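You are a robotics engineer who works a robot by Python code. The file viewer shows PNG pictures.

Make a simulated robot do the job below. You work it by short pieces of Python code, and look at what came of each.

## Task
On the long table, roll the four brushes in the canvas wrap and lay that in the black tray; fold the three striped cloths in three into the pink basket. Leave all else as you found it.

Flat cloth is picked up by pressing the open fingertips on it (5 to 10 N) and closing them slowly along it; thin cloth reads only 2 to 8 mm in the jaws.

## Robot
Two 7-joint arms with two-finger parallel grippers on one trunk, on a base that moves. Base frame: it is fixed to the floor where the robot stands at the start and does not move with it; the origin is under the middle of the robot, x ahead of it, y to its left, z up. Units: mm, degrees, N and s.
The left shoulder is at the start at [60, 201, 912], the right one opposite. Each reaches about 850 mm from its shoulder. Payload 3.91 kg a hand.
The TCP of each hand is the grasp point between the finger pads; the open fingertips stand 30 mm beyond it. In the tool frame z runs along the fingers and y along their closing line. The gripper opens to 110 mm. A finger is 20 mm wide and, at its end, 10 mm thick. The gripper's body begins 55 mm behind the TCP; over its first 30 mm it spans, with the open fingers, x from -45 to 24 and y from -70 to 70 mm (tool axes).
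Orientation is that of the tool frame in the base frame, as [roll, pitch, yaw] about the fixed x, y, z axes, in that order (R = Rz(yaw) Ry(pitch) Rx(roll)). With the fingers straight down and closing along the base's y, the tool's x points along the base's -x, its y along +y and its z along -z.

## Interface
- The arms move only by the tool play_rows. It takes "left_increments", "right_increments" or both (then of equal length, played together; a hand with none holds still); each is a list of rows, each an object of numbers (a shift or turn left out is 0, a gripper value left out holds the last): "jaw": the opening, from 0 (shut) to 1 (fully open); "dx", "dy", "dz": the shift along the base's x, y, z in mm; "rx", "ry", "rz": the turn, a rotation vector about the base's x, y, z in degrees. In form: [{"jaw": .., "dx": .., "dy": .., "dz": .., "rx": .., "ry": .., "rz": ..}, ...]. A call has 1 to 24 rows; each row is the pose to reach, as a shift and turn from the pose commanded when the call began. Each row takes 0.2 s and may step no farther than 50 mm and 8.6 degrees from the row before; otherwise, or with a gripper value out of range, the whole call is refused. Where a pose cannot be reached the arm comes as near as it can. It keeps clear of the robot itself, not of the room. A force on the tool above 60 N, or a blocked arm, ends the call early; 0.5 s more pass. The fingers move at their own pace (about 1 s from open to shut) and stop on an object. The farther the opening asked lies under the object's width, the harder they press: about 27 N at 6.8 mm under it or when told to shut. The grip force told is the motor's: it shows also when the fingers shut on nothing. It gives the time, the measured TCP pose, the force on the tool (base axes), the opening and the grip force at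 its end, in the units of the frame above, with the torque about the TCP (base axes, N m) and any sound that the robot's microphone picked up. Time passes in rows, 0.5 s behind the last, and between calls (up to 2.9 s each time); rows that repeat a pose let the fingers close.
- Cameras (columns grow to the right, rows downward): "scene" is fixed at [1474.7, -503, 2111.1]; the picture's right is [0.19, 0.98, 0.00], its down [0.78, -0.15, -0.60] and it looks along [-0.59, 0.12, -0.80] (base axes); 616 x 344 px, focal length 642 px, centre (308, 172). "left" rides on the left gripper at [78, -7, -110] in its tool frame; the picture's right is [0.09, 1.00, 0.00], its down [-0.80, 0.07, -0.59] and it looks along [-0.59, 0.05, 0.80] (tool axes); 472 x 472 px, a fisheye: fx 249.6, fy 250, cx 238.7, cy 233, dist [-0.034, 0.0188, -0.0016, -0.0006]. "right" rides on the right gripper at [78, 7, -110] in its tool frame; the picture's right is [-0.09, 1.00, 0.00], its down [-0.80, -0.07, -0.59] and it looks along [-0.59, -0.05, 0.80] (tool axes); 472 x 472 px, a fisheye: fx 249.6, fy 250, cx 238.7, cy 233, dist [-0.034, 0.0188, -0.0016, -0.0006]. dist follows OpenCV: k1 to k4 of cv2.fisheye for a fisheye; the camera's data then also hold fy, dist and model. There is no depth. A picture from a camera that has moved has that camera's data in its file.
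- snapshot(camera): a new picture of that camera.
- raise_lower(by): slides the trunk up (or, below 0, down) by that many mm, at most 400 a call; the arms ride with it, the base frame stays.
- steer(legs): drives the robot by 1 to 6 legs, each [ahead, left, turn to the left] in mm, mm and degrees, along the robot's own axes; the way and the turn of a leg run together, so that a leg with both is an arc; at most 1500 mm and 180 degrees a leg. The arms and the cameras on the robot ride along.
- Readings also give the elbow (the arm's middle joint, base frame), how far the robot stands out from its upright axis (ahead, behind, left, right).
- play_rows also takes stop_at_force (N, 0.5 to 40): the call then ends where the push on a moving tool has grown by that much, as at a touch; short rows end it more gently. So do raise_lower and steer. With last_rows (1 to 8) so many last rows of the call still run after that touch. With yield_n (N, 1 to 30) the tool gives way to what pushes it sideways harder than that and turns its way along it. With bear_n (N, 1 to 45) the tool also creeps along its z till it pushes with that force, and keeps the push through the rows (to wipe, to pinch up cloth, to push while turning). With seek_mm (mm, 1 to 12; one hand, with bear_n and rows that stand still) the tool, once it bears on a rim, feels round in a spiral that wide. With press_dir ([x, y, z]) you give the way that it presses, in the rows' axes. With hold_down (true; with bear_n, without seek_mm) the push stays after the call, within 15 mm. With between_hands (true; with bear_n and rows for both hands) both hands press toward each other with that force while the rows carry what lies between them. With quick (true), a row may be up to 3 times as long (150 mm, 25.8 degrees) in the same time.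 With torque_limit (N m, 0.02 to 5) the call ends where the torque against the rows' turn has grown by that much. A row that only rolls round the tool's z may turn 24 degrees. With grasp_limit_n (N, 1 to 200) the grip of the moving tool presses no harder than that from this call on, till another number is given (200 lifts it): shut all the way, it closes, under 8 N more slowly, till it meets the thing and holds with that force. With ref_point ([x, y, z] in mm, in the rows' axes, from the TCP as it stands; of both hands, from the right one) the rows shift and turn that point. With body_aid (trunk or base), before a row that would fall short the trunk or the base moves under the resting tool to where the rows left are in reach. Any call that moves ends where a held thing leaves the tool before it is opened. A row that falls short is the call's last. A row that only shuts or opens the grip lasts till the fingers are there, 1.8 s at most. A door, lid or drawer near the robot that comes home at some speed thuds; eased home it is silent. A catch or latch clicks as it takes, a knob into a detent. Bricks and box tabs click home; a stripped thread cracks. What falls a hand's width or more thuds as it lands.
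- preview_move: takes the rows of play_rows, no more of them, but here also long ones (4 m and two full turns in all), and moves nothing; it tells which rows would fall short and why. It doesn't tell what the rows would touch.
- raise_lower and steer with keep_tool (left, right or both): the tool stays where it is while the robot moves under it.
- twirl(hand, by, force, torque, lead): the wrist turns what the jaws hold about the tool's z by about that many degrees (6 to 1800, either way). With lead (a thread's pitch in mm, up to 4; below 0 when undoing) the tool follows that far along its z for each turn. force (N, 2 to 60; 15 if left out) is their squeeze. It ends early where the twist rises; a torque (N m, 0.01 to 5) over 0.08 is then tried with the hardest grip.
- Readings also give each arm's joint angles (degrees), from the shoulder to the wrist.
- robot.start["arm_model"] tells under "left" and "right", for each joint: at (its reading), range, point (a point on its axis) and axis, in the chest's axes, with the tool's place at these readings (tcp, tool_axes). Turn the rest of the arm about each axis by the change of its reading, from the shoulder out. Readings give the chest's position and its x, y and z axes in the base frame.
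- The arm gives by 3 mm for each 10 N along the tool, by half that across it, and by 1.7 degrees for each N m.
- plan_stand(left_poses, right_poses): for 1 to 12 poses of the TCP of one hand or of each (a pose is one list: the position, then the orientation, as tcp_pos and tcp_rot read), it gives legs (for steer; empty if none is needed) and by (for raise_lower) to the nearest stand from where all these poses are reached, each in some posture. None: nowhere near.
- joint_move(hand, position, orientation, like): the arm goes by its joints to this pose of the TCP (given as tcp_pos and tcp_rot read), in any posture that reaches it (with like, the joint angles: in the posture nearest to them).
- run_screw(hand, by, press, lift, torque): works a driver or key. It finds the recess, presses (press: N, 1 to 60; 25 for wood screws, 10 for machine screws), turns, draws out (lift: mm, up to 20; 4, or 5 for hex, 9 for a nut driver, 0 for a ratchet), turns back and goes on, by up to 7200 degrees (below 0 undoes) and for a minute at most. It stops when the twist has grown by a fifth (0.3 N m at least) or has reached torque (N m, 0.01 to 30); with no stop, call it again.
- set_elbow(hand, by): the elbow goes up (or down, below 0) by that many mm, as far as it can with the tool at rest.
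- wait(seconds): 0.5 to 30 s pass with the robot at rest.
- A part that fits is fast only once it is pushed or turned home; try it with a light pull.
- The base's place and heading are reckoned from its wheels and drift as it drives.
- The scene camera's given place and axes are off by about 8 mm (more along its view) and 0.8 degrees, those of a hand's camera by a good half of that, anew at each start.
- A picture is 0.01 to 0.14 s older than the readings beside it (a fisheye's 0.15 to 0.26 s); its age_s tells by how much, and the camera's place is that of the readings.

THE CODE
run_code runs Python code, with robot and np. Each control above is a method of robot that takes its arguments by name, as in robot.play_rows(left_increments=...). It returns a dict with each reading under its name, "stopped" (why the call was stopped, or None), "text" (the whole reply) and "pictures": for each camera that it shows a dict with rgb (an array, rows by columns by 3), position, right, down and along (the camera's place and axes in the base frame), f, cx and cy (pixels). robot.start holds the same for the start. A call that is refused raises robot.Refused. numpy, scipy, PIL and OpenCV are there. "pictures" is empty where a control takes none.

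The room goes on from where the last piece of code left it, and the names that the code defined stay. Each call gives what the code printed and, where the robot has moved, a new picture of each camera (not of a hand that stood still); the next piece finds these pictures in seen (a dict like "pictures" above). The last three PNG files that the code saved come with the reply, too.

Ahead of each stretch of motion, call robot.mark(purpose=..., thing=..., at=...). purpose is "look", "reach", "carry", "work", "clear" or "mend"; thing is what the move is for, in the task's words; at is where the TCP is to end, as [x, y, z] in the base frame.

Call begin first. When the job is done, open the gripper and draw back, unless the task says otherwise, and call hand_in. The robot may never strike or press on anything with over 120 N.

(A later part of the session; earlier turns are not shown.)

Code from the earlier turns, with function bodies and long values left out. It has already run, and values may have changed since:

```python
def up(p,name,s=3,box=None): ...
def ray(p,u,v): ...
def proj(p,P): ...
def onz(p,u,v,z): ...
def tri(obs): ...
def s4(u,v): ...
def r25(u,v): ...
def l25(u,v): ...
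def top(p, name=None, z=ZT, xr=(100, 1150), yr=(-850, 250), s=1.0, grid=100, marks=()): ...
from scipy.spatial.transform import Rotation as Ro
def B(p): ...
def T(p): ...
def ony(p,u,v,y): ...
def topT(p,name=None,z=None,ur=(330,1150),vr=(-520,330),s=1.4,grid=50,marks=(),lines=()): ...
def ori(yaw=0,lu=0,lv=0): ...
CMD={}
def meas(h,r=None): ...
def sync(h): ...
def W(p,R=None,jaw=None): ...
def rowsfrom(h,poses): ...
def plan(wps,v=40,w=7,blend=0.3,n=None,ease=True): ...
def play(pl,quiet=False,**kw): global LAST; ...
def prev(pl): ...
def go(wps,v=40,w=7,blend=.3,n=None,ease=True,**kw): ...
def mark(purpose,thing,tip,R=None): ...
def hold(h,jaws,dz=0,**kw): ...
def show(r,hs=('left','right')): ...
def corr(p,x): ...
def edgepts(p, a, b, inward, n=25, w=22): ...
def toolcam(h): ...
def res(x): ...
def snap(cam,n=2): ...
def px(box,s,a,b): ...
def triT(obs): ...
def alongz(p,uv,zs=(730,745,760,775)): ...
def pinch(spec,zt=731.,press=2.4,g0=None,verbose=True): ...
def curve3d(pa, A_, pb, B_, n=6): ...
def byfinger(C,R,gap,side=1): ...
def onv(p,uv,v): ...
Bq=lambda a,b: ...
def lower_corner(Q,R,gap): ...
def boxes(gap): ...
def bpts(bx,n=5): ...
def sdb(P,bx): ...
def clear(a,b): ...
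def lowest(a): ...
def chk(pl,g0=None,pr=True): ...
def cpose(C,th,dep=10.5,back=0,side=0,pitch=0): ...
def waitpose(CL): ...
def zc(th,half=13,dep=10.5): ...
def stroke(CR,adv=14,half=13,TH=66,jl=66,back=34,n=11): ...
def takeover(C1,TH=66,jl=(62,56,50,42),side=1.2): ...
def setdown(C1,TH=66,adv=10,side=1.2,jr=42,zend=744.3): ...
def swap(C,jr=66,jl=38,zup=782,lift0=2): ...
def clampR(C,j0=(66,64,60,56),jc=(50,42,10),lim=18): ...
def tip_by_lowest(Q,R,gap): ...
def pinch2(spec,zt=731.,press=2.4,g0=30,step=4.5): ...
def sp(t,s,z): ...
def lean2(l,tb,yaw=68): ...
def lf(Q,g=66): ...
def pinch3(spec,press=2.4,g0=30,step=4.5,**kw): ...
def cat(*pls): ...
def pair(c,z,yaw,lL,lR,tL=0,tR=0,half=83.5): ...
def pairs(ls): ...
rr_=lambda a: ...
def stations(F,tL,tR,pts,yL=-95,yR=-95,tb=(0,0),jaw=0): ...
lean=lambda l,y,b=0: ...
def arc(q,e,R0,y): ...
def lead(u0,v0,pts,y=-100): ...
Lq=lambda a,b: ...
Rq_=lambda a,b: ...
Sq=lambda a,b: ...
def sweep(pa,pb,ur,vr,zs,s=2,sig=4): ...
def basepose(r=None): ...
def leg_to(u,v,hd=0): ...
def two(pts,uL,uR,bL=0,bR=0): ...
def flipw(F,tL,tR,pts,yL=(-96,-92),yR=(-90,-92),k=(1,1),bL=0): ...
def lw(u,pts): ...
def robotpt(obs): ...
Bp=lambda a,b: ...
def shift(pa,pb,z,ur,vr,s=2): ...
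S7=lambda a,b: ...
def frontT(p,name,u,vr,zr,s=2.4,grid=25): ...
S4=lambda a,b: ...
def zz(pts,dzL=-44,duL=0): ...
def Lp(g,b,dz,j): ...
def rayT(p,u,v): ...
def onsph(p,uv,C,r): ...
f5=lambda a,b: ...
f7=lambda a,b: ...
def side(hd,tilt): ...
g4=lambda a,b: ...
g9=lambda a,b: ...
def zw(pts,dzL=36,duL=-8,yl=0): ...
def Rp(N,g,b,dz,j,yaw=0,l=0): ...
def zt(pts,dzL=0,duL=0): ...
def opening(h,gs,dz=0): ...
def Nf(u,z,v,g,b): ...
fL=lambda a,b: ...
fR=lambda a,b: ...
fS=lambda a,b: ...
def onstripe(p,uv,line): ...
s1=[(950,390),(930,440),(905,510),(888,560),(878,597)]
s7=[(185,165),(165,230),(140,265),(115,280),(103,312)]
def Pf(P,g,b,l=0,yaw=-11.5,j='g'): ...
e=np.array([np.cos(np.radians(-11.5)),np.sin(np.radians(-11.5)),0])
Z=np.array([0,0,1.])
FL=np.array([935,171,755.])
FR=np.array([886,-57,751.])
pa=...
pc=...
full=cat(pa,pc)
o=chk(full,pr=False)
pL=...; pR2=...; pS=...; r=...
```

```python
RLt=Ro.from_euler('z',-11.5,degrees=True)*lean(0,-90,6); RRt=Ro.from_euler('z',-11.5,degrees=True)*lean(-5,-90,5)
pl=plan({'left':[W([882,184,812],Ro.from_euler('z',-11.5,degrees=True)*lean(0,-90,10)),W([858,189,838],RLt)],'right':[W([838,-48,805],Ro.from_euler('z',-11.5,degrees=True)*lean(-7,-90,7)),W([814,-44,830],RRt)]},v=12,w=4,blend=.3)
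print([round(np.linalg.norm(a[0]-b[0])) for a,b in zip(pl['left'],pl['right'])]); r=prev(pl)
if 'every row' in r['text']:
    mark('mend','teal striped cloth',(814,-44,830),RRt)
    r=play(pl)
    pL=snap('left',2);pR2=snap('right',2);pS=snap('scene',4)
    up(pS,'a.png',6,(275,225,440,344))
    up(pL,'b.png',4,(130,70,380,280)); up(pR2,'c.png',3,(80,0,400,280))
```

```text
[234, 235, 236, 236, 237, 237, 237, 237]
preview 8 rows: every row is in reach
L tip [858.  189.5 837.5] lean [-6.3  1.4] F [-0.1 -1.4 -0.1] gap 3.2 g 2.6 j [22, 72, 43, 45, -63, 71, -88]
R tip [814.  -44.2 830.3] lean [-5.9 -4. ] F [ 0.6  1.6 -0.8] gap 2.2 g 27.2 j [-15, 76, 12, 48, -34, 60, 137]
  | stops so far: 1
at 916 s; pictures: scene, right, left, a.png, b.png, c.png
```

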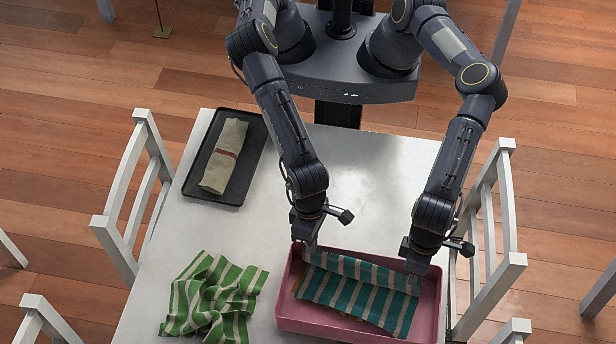

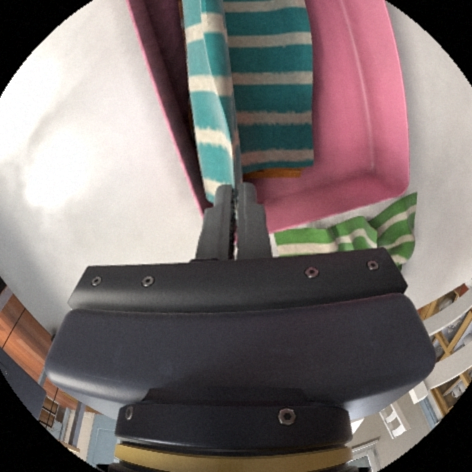

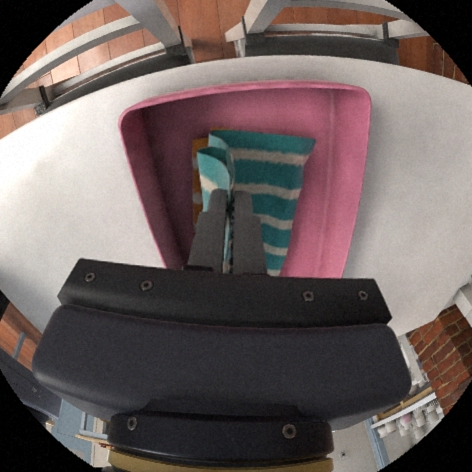

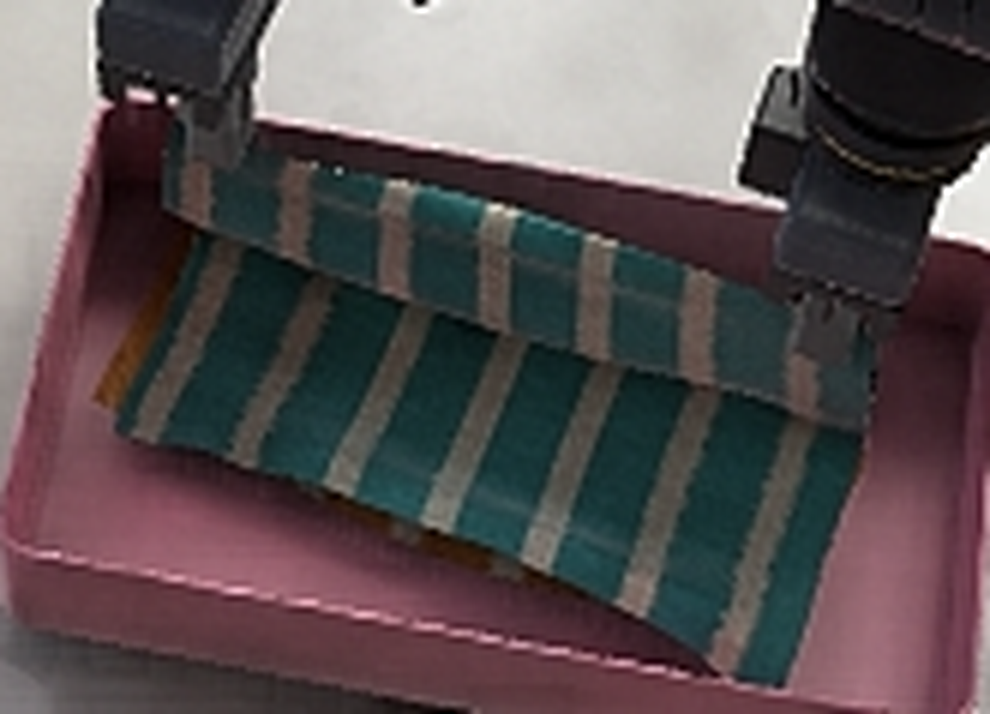

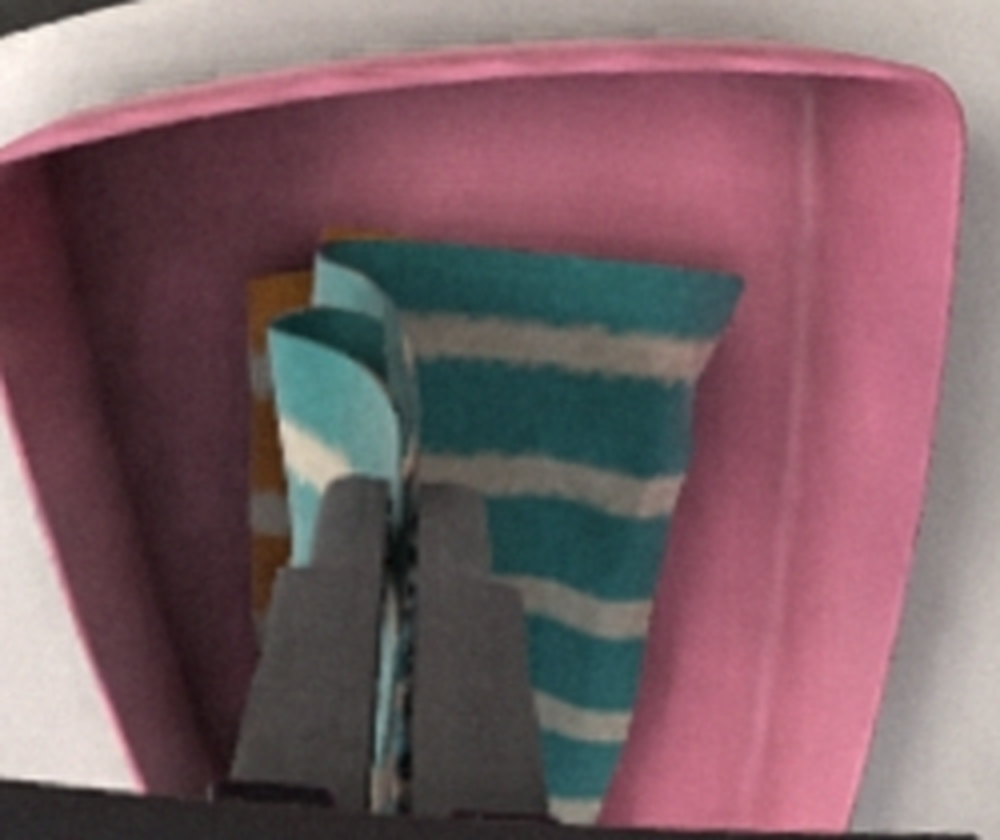

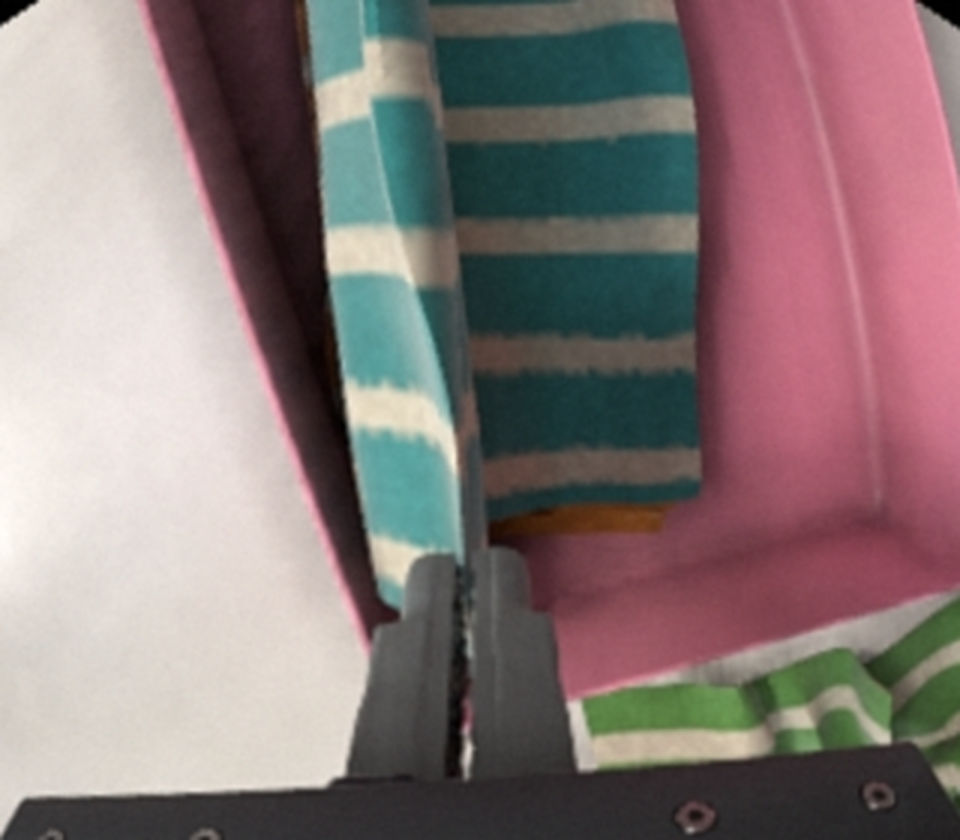

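```python
YW=Ro.from_euler('z',-11.5,degrees=True)
RLt=YW*lean(0,-90,-2); RRt=YW*lean(-2,-90,-2)
pl=plan({'left':[W([846,190,855],YW*lean(0,-90,3)),W([820,195,858],RLt)],'right':[W([802,-40,853],YW*lean(-4,-90,2)),W([776,-35,858],RRt)]},v=16,w=4,blend=.3)
print([round(np.linalg.norm(a[0]-b[0])) for a,b in zip(pl['left'],pl['right'])]); r=prev(pl)
if 'every row' in r['text']:
    mark('mend','teal striped cloth',(776,-35,858),RRt)
    r=play(pl)
    pL=snap('left',2);pR2=snap('right',2);pS=snap('scene',4)
    up(pS,'a.png',6,(275,205,440,344))
    up(pL,'b.png',4,(130,70,380,280)); up(pR2,'c.png',3,(80,0,400,280))
```

```text
[236, 235, 234, 234, 234]
preview 5 rows: every row is in reach
L tip [820.  195.8 858.1] lean [ 2.  -0.4] F [-0.1  0.3 -0.2] gap 3.2 g 2.6 j [21, 69, 42, 48, -60, 80, -88]
R tip [776.6 -35.1 858.2] lean [ 1.9 -2.3] F [ 0.9 -0.1 -0.8] gap 2.2 g 26.8 j [-18, 74, 13, 48, -30, 70, 137]
  | stops so far: 1
at 917 s; pictures: scene, right, left, a.png, b.png, c.png
```

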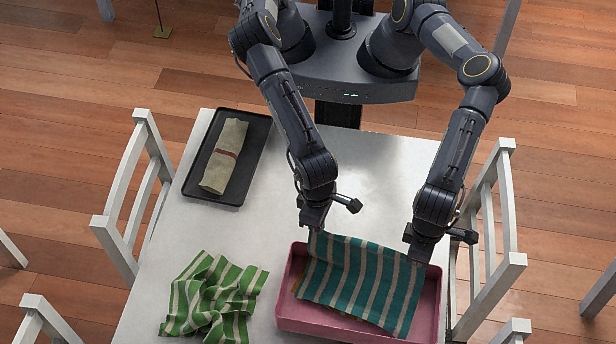

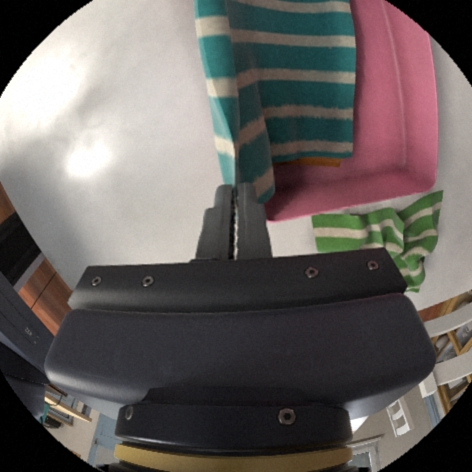

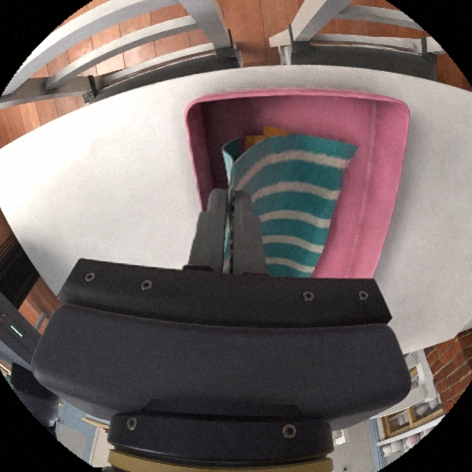

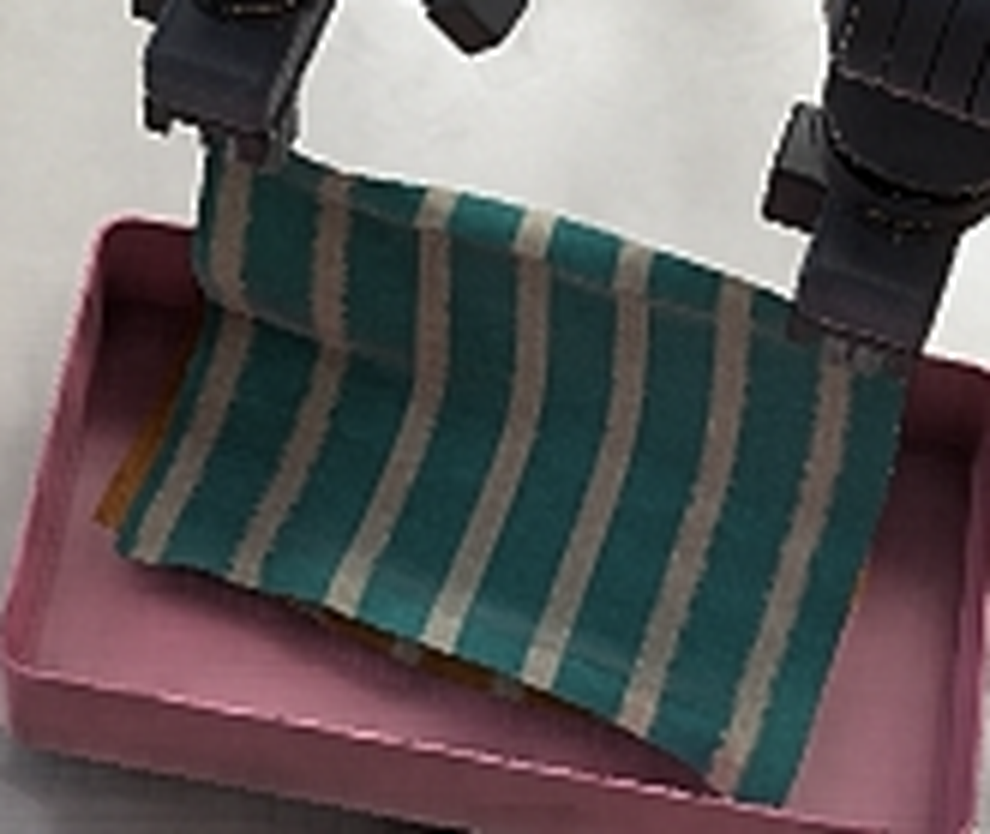

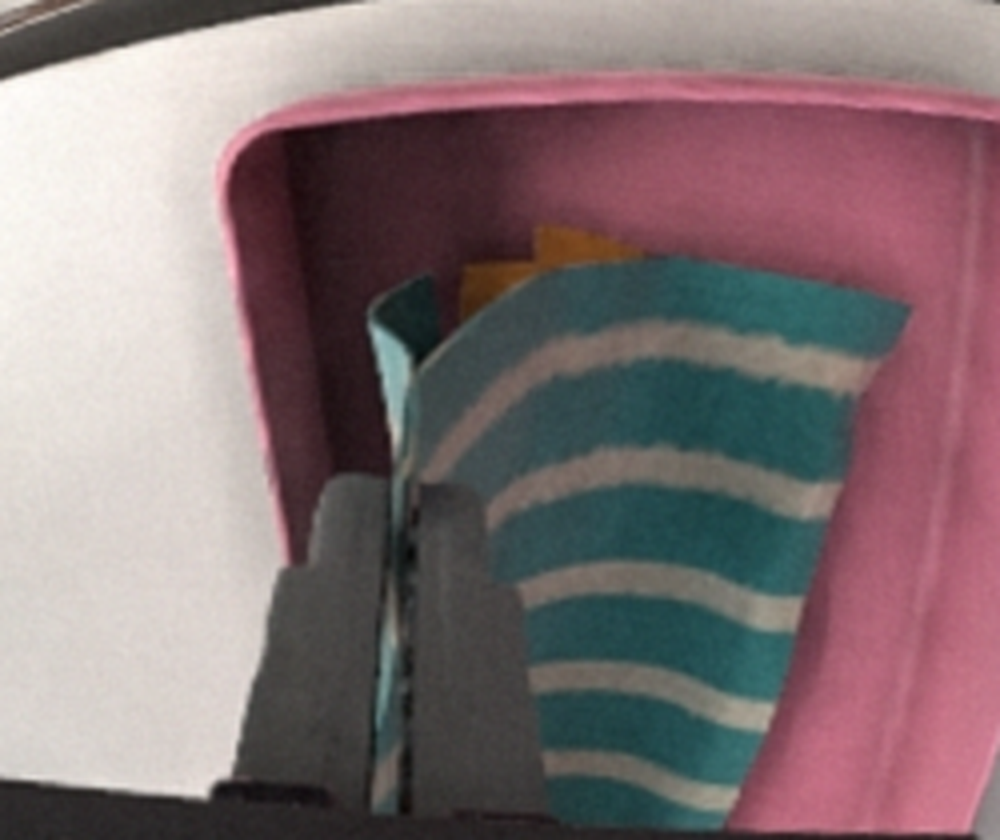

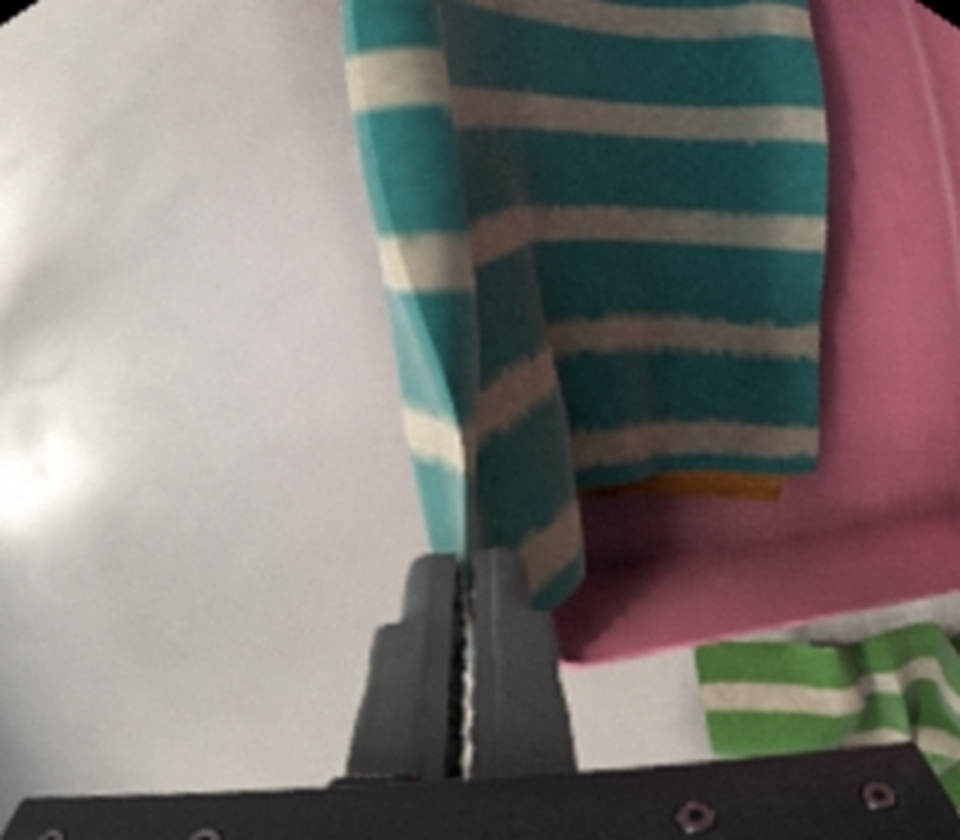

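```python
pl=plan({'left':[W([822,194,884],RLt)],'right':[W([772,-34,894],RRt)]},v=13,w=4,blend=.3)
print([round(np.linalg.norm(a[0]-b[0])) for a,b in zip(pl['left'],pl['right'])]); r=prev(pl)
if 'every row' in r['text']:
    mark('mend','teal striped cloth',(772,-34,894),RRt)
    r=play(pl)
    pL=snap('left',2);pR2=snap('right',2);pS=snap('scene',4)
    up(pS,'a.png',6,(275,195,440,344))
    up(pL,'b.png',4,(130,70,380,280)); up(pR2,'c.png',3,(80,0,400,280))
```

```text
[234, 234, 234, 234, 234]
preview 5 rows: every row is in reach
L tip [821.9 194.5 883.8] lean [ 2.  -0.4] F [-0.3  0.2 -0.2] gap 3.2 g 2.8 j [20, 67, 42, 46, -59, 83, -88]
R tip [772.1 -34.  894.5] lean [ 1.9 -2.3] F [ 0.6 -0.1 -0.9] gap 2.2 g 27.3 j [-19, 71, 13, 48, -29, 73, 138]
  | stops so far: 1
at 919 s; pictures: scene, right, left, a.png, b.png, c.png
```

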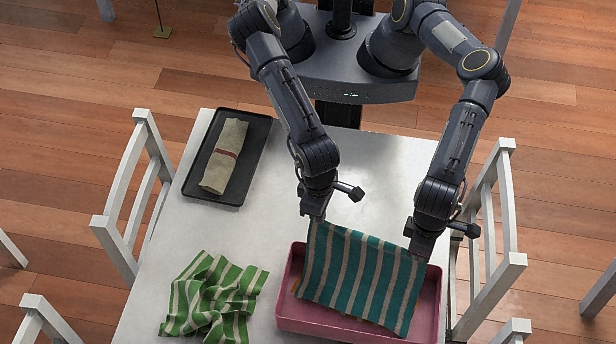

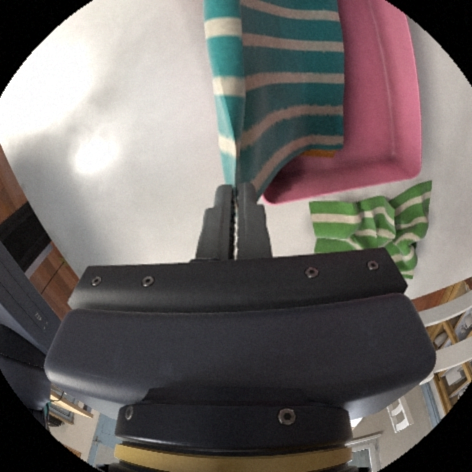

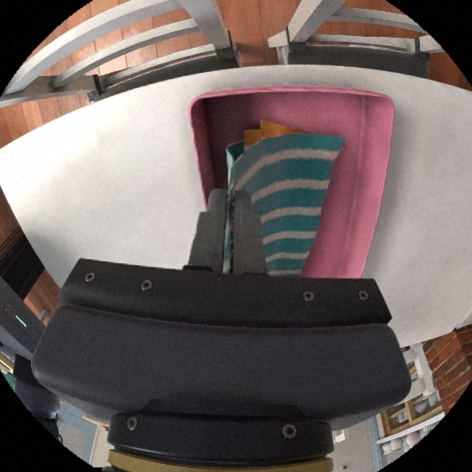

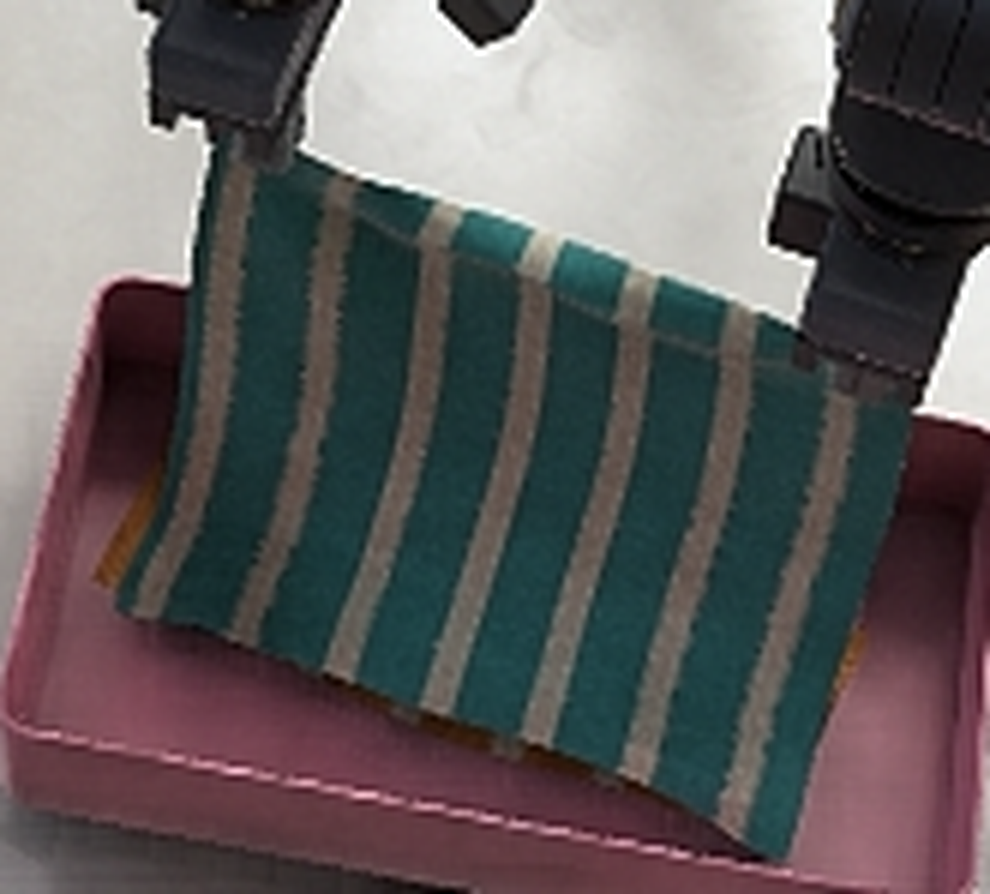

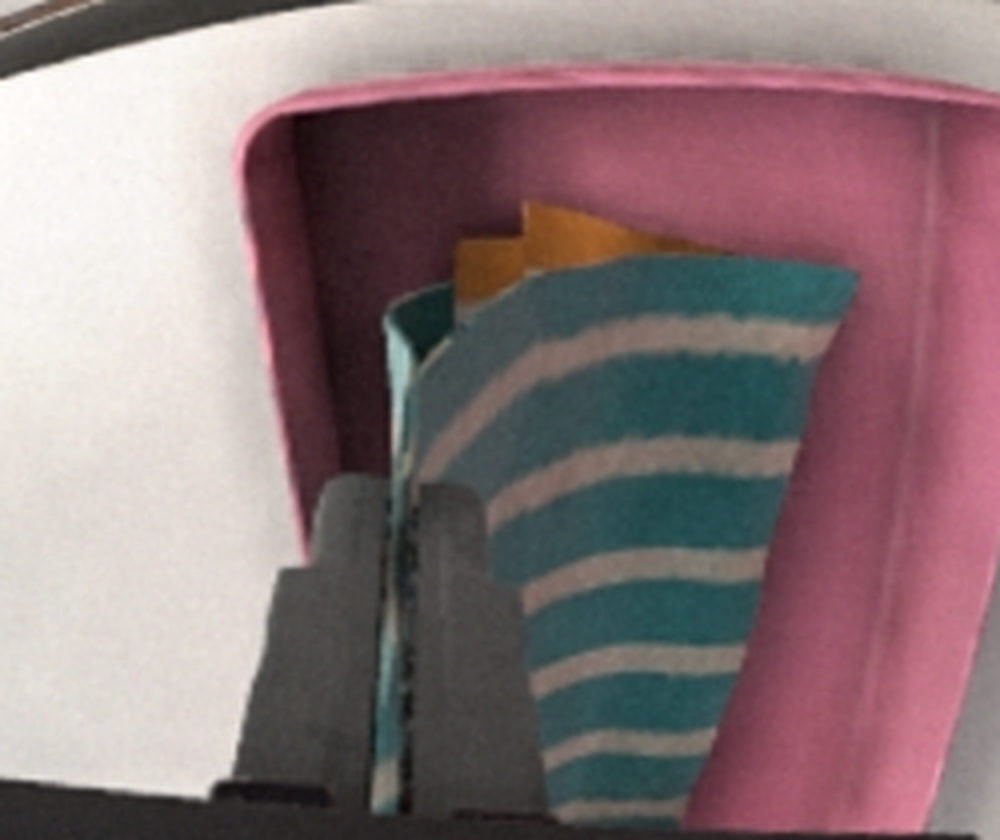

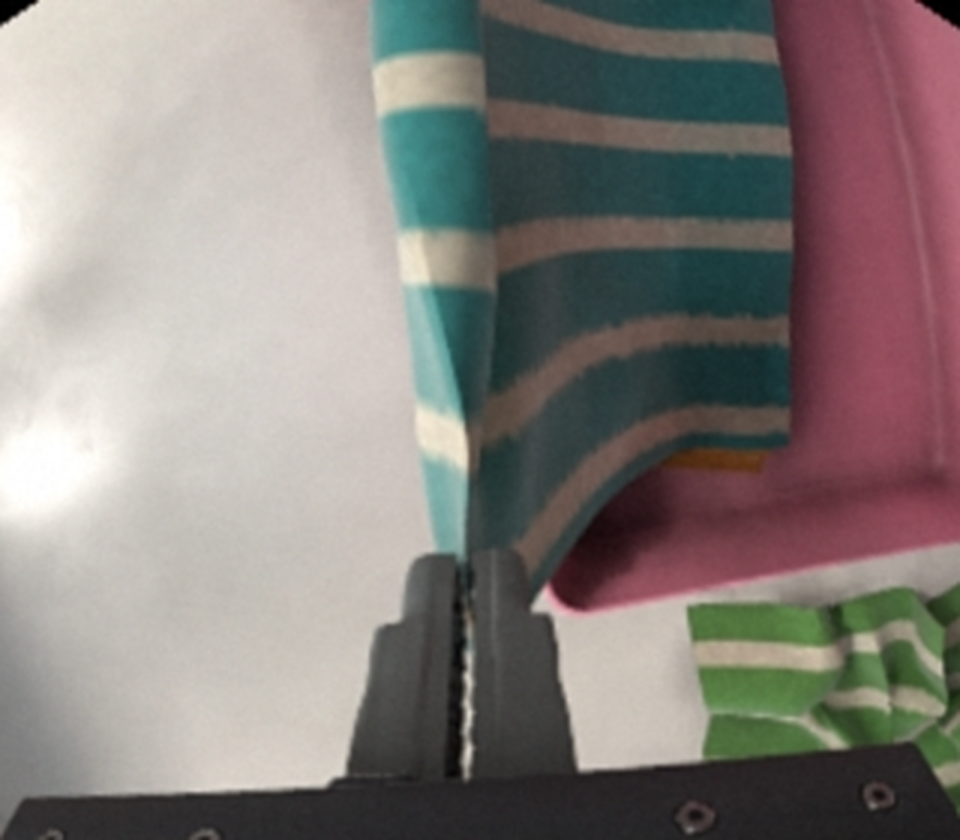

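```python
w={'left':[W([842,190,860],YW*lean(0,-90,3)),W([872,184,830],YW*lean(0,-90,9)),W([905,178,800],YW*lean(0,-90,14)),W([926,173.5,770],YW*lean(0,-90,17))],
   'right':[W([800,-40,852],YW*lean(-4,-90,1)),W([828,-46,822],YW*lean(-7,-90,3)),W([858,-52,794],YW*lean(-10,-90,8)),W([878,-56,766],YW*lean(-10,-90,11))]}
pl=plan(w,v=14,w=4,blend=.3)
print([round(np.linalg.norm(a[0]-b[0])) for a,b in zip(pl['left'],pl['right'])]); r=prev(pl)
if 'every row' in r['text']:
    mark('work','teal striped cloth',(878,-56,766),w['right'][-1][1])
    r=play(pl)
    pL=snap('left',2);pR2=snap('right',2);pS=snap('scene',4)
    topT(pS,'a.png',z=755,ur=(770,980),vr=(-100,260),s=3,grid=20)
    up(pL,'b.png',4,(90,90,340,280)); up(pR2,'c.png',3,(60,0,380,280))
```

```text
[234, 234, 234, 234, 234, 234, 234, 234, 234, 235, 235, 235, 235, 235, 234]
preview 15 rows: every row is in reach
L tip [926.4 173.8 769.5] lean [-16.5   3.4] F [ 0.7 -0.2  0.8] gap 3.2 g 2.6 j [17, 86, 43, 27, -64, 59, -95]
R tip [878.2 -56.3 766.1] lean [-12.5  -7.6] F [ 0.5 -0.2 -0.4] gap 2.2 g 26.9 j [-12, 89, 10, 31, -32, 54, 127]
  | stops so far: 1
at 923 s; pictures: scene, right, left, a.png, b.png, c.png
```

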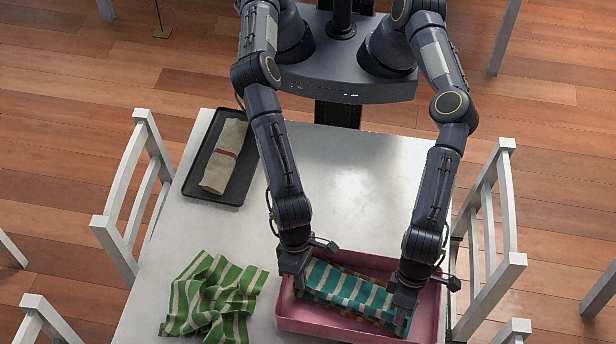

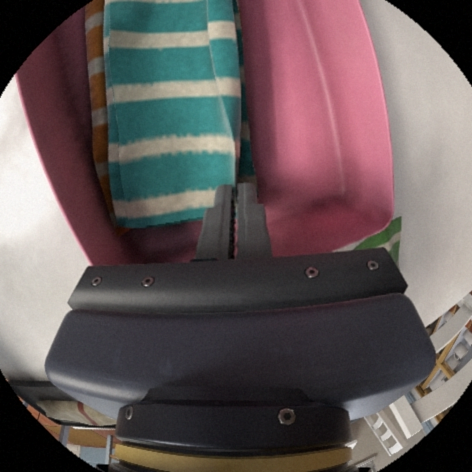

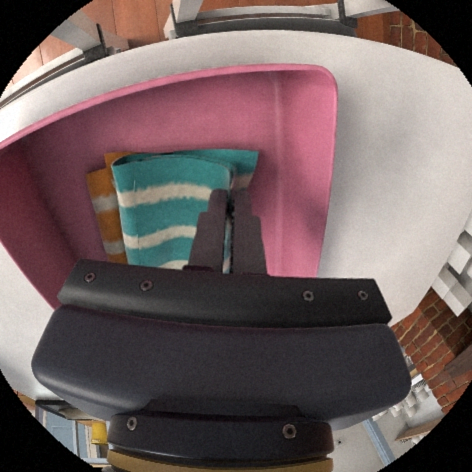

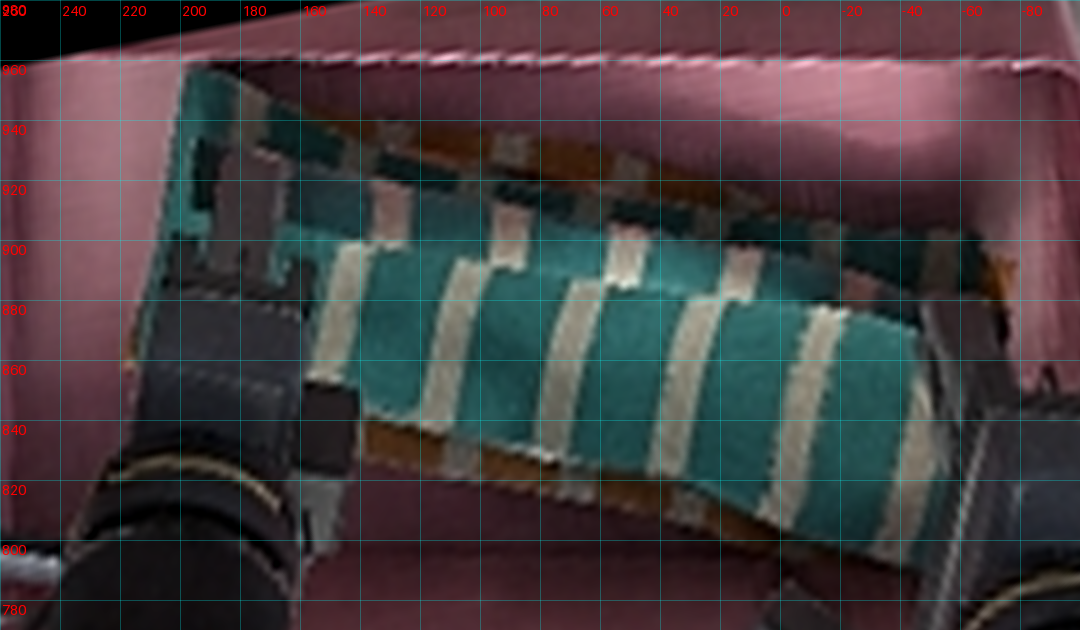

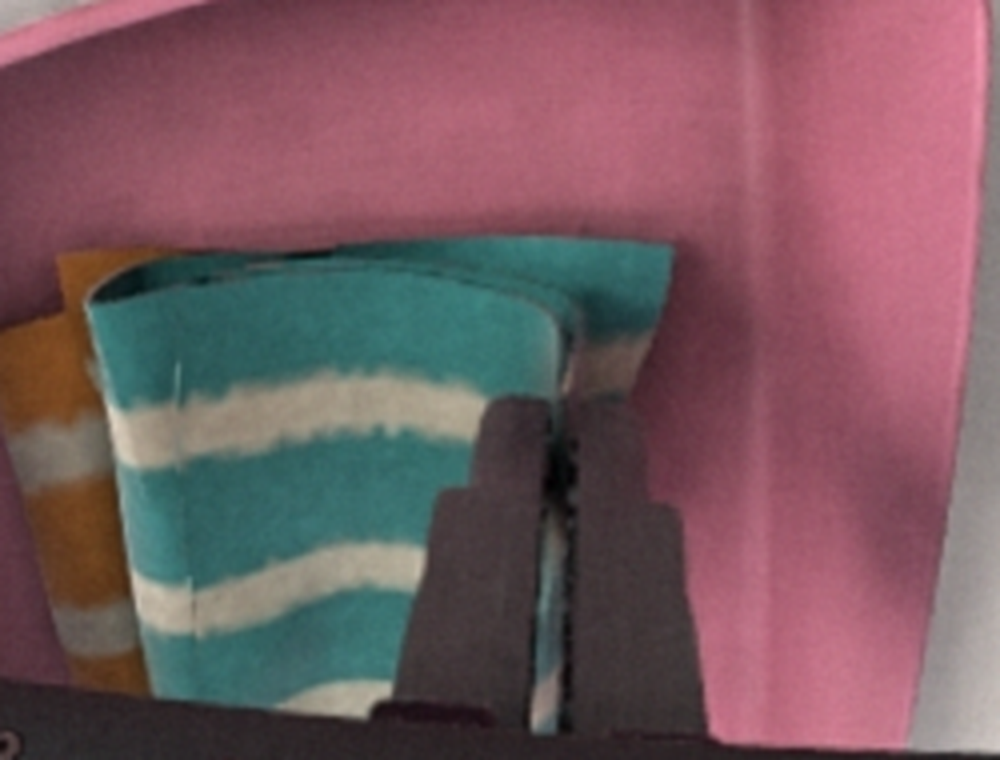

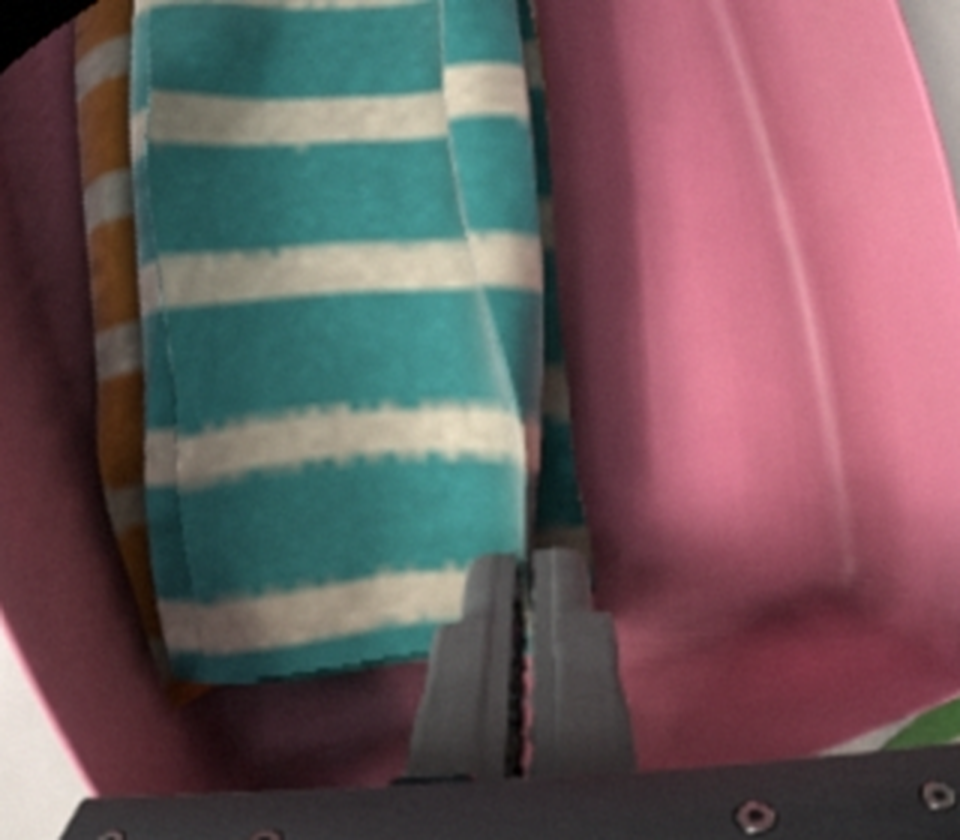

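```python
def open_far(h,gs,adv,dz):
    p,R_=CMD[h]; y=R_.apply([0,1,0]); y=y*np.sign(y[0])
    return [(p+(g-2.5)/2*y+a*e+z*Z,R_,g) for g,a,z in zip(gs,adv,dz)]
po={h:open_far(h,[2.5,16,26,26,26,26],[1,1,1,6,11,10],[-4,-5,-5,-3,2,14]) for h in ('left','right')}
for h in po: po[h][0]=(po[h][0][0],po[h][0][1],None)
r=prev(po)
pL_,pR_=po['left'][-1][0],po['right'][-1][0]
print(pL_,pR_)
```

```text
preview 6 rows: every row is in reach
[946.81025025 169.26610674 787.43536753] [899.1018156  -60.29321291 782.2420057 ]
at 923 s; pictures: scene
```

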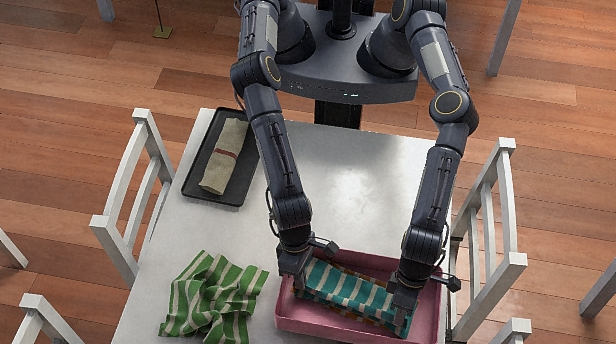

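```python
po={'left':open_far('left',[2.5,15,20,20,20,20],[1,1,1,5,9,8],[-4,-5,-5,-3,2,14]),'right':open_far('right',[2.5,16,26,26,26,26],[1,1,1,6,11,10],[-4,-5,-5,-3,2,14])}
for h in po:
    po[h][0]=(po[h][0][0],po[h][0][1],None); p,R_,g=po[h][-1]
    po[h]+=[(p+np.array([-a,0,z]),R_,g) for a,z in ((5,16),(14,36),(22,50),(26,55))]
mark('clear','teal striped cloth',po['right'][-1][0],po['right'][-1][1])
r=play(po)
pL=snap('left',2);pR2=snap('right',2);pS=snap('scene',6)
topT(pS,'a.png',z=745,ur=(770,1070),vr=(-400,260),s=1.8,grid=25)
up(pL,'b.png',4,(70,70,320,280)); up(pR2,'c.png',3,(40,0,360,280))
```

```text
L tip [915.2 170.7 841.1] lean [-16.8   3.3] F [0.8 0.2 0.5] gap 20.2 g 0.0 j [19, 76, 45, 39, -66, 62, -89]
R tip [873.4 -60.7 837.3] lean [-12.9  -7.7] F [ 0.1  0.  -0.2] gap 26.2 g 0.0 j [-12, 79, 13, 39, -33, 56, 130]
  | stops so far: 1
at 925 s; pictures: scene, right, left, a.png, b.png, c.png
```

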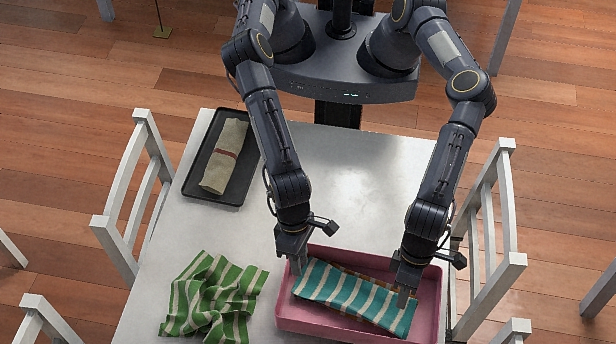

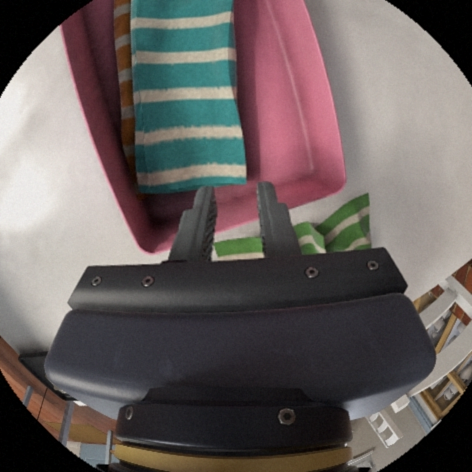

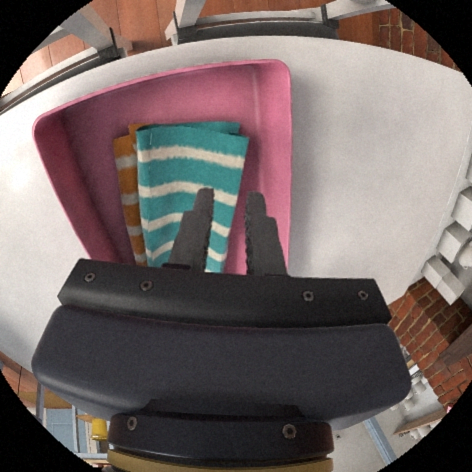

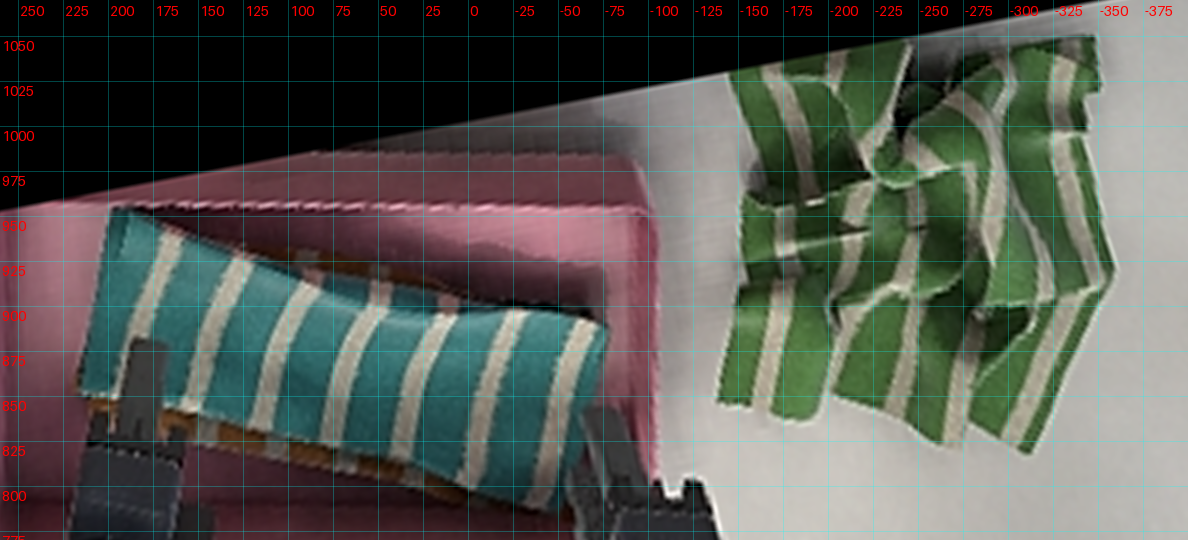

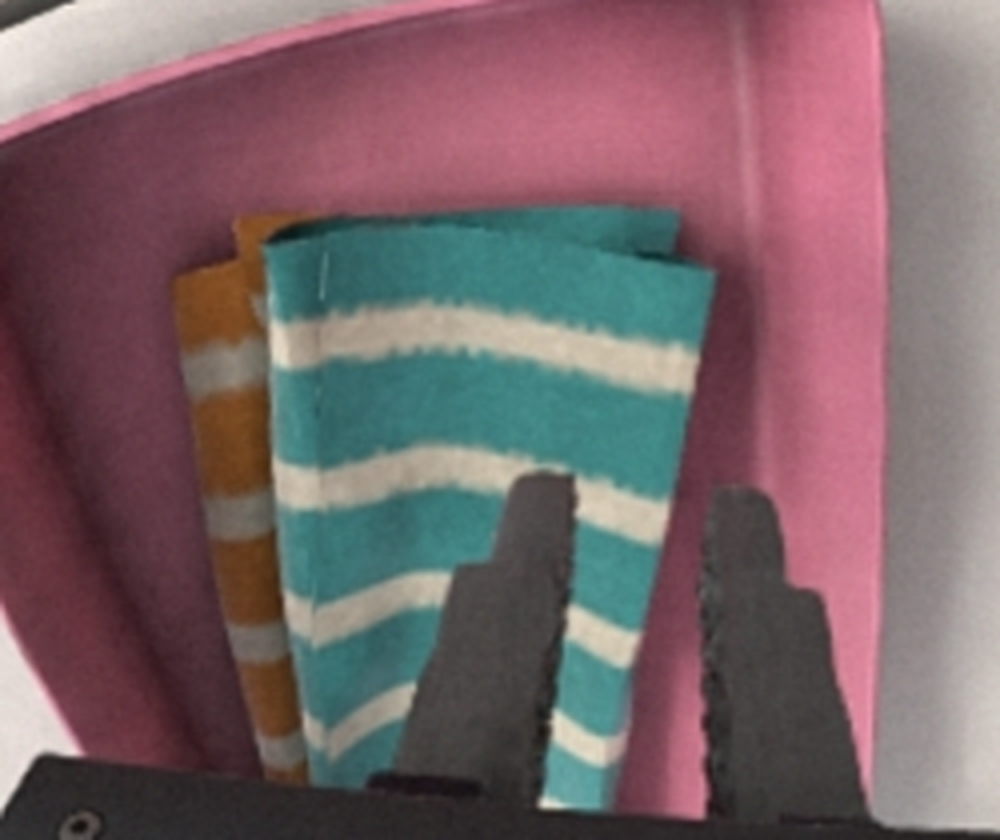

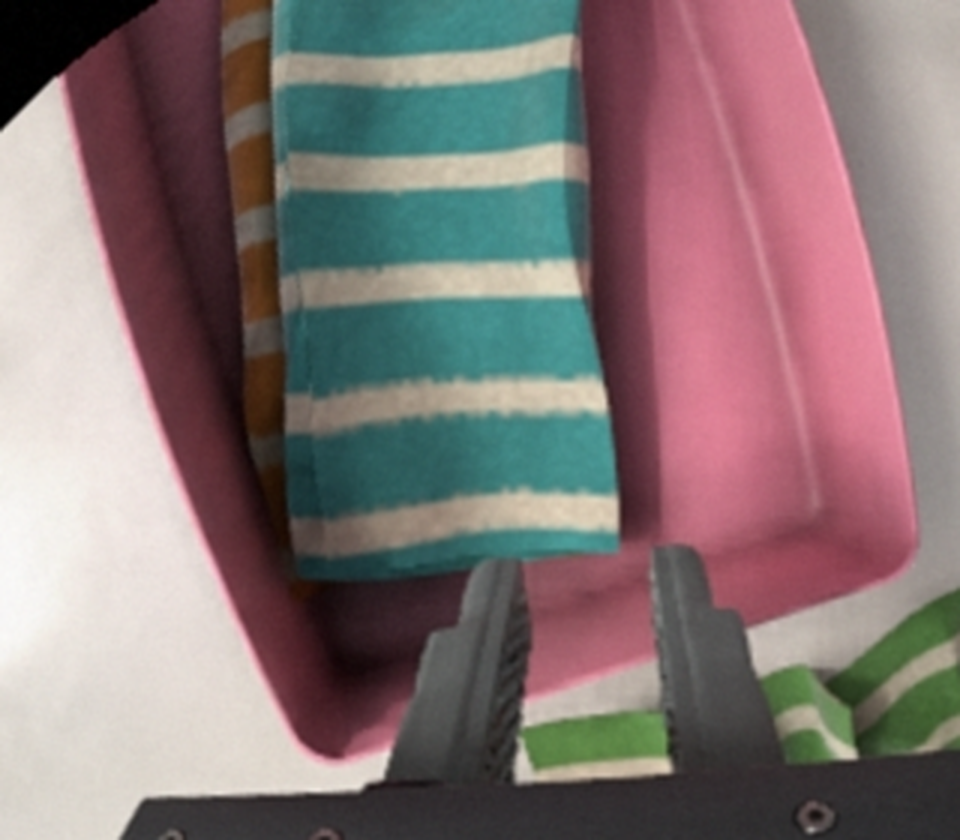

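```python
pS=snap('scene',10)
topT(pS,'a.png',z=731,ur=(660,1070),vr=(-470,-80),s=2.6,grid=25); up(pS,'b.png',9,(150,240,290,344))
```

```text
at 925 s; pictures: a.png, b.png
```

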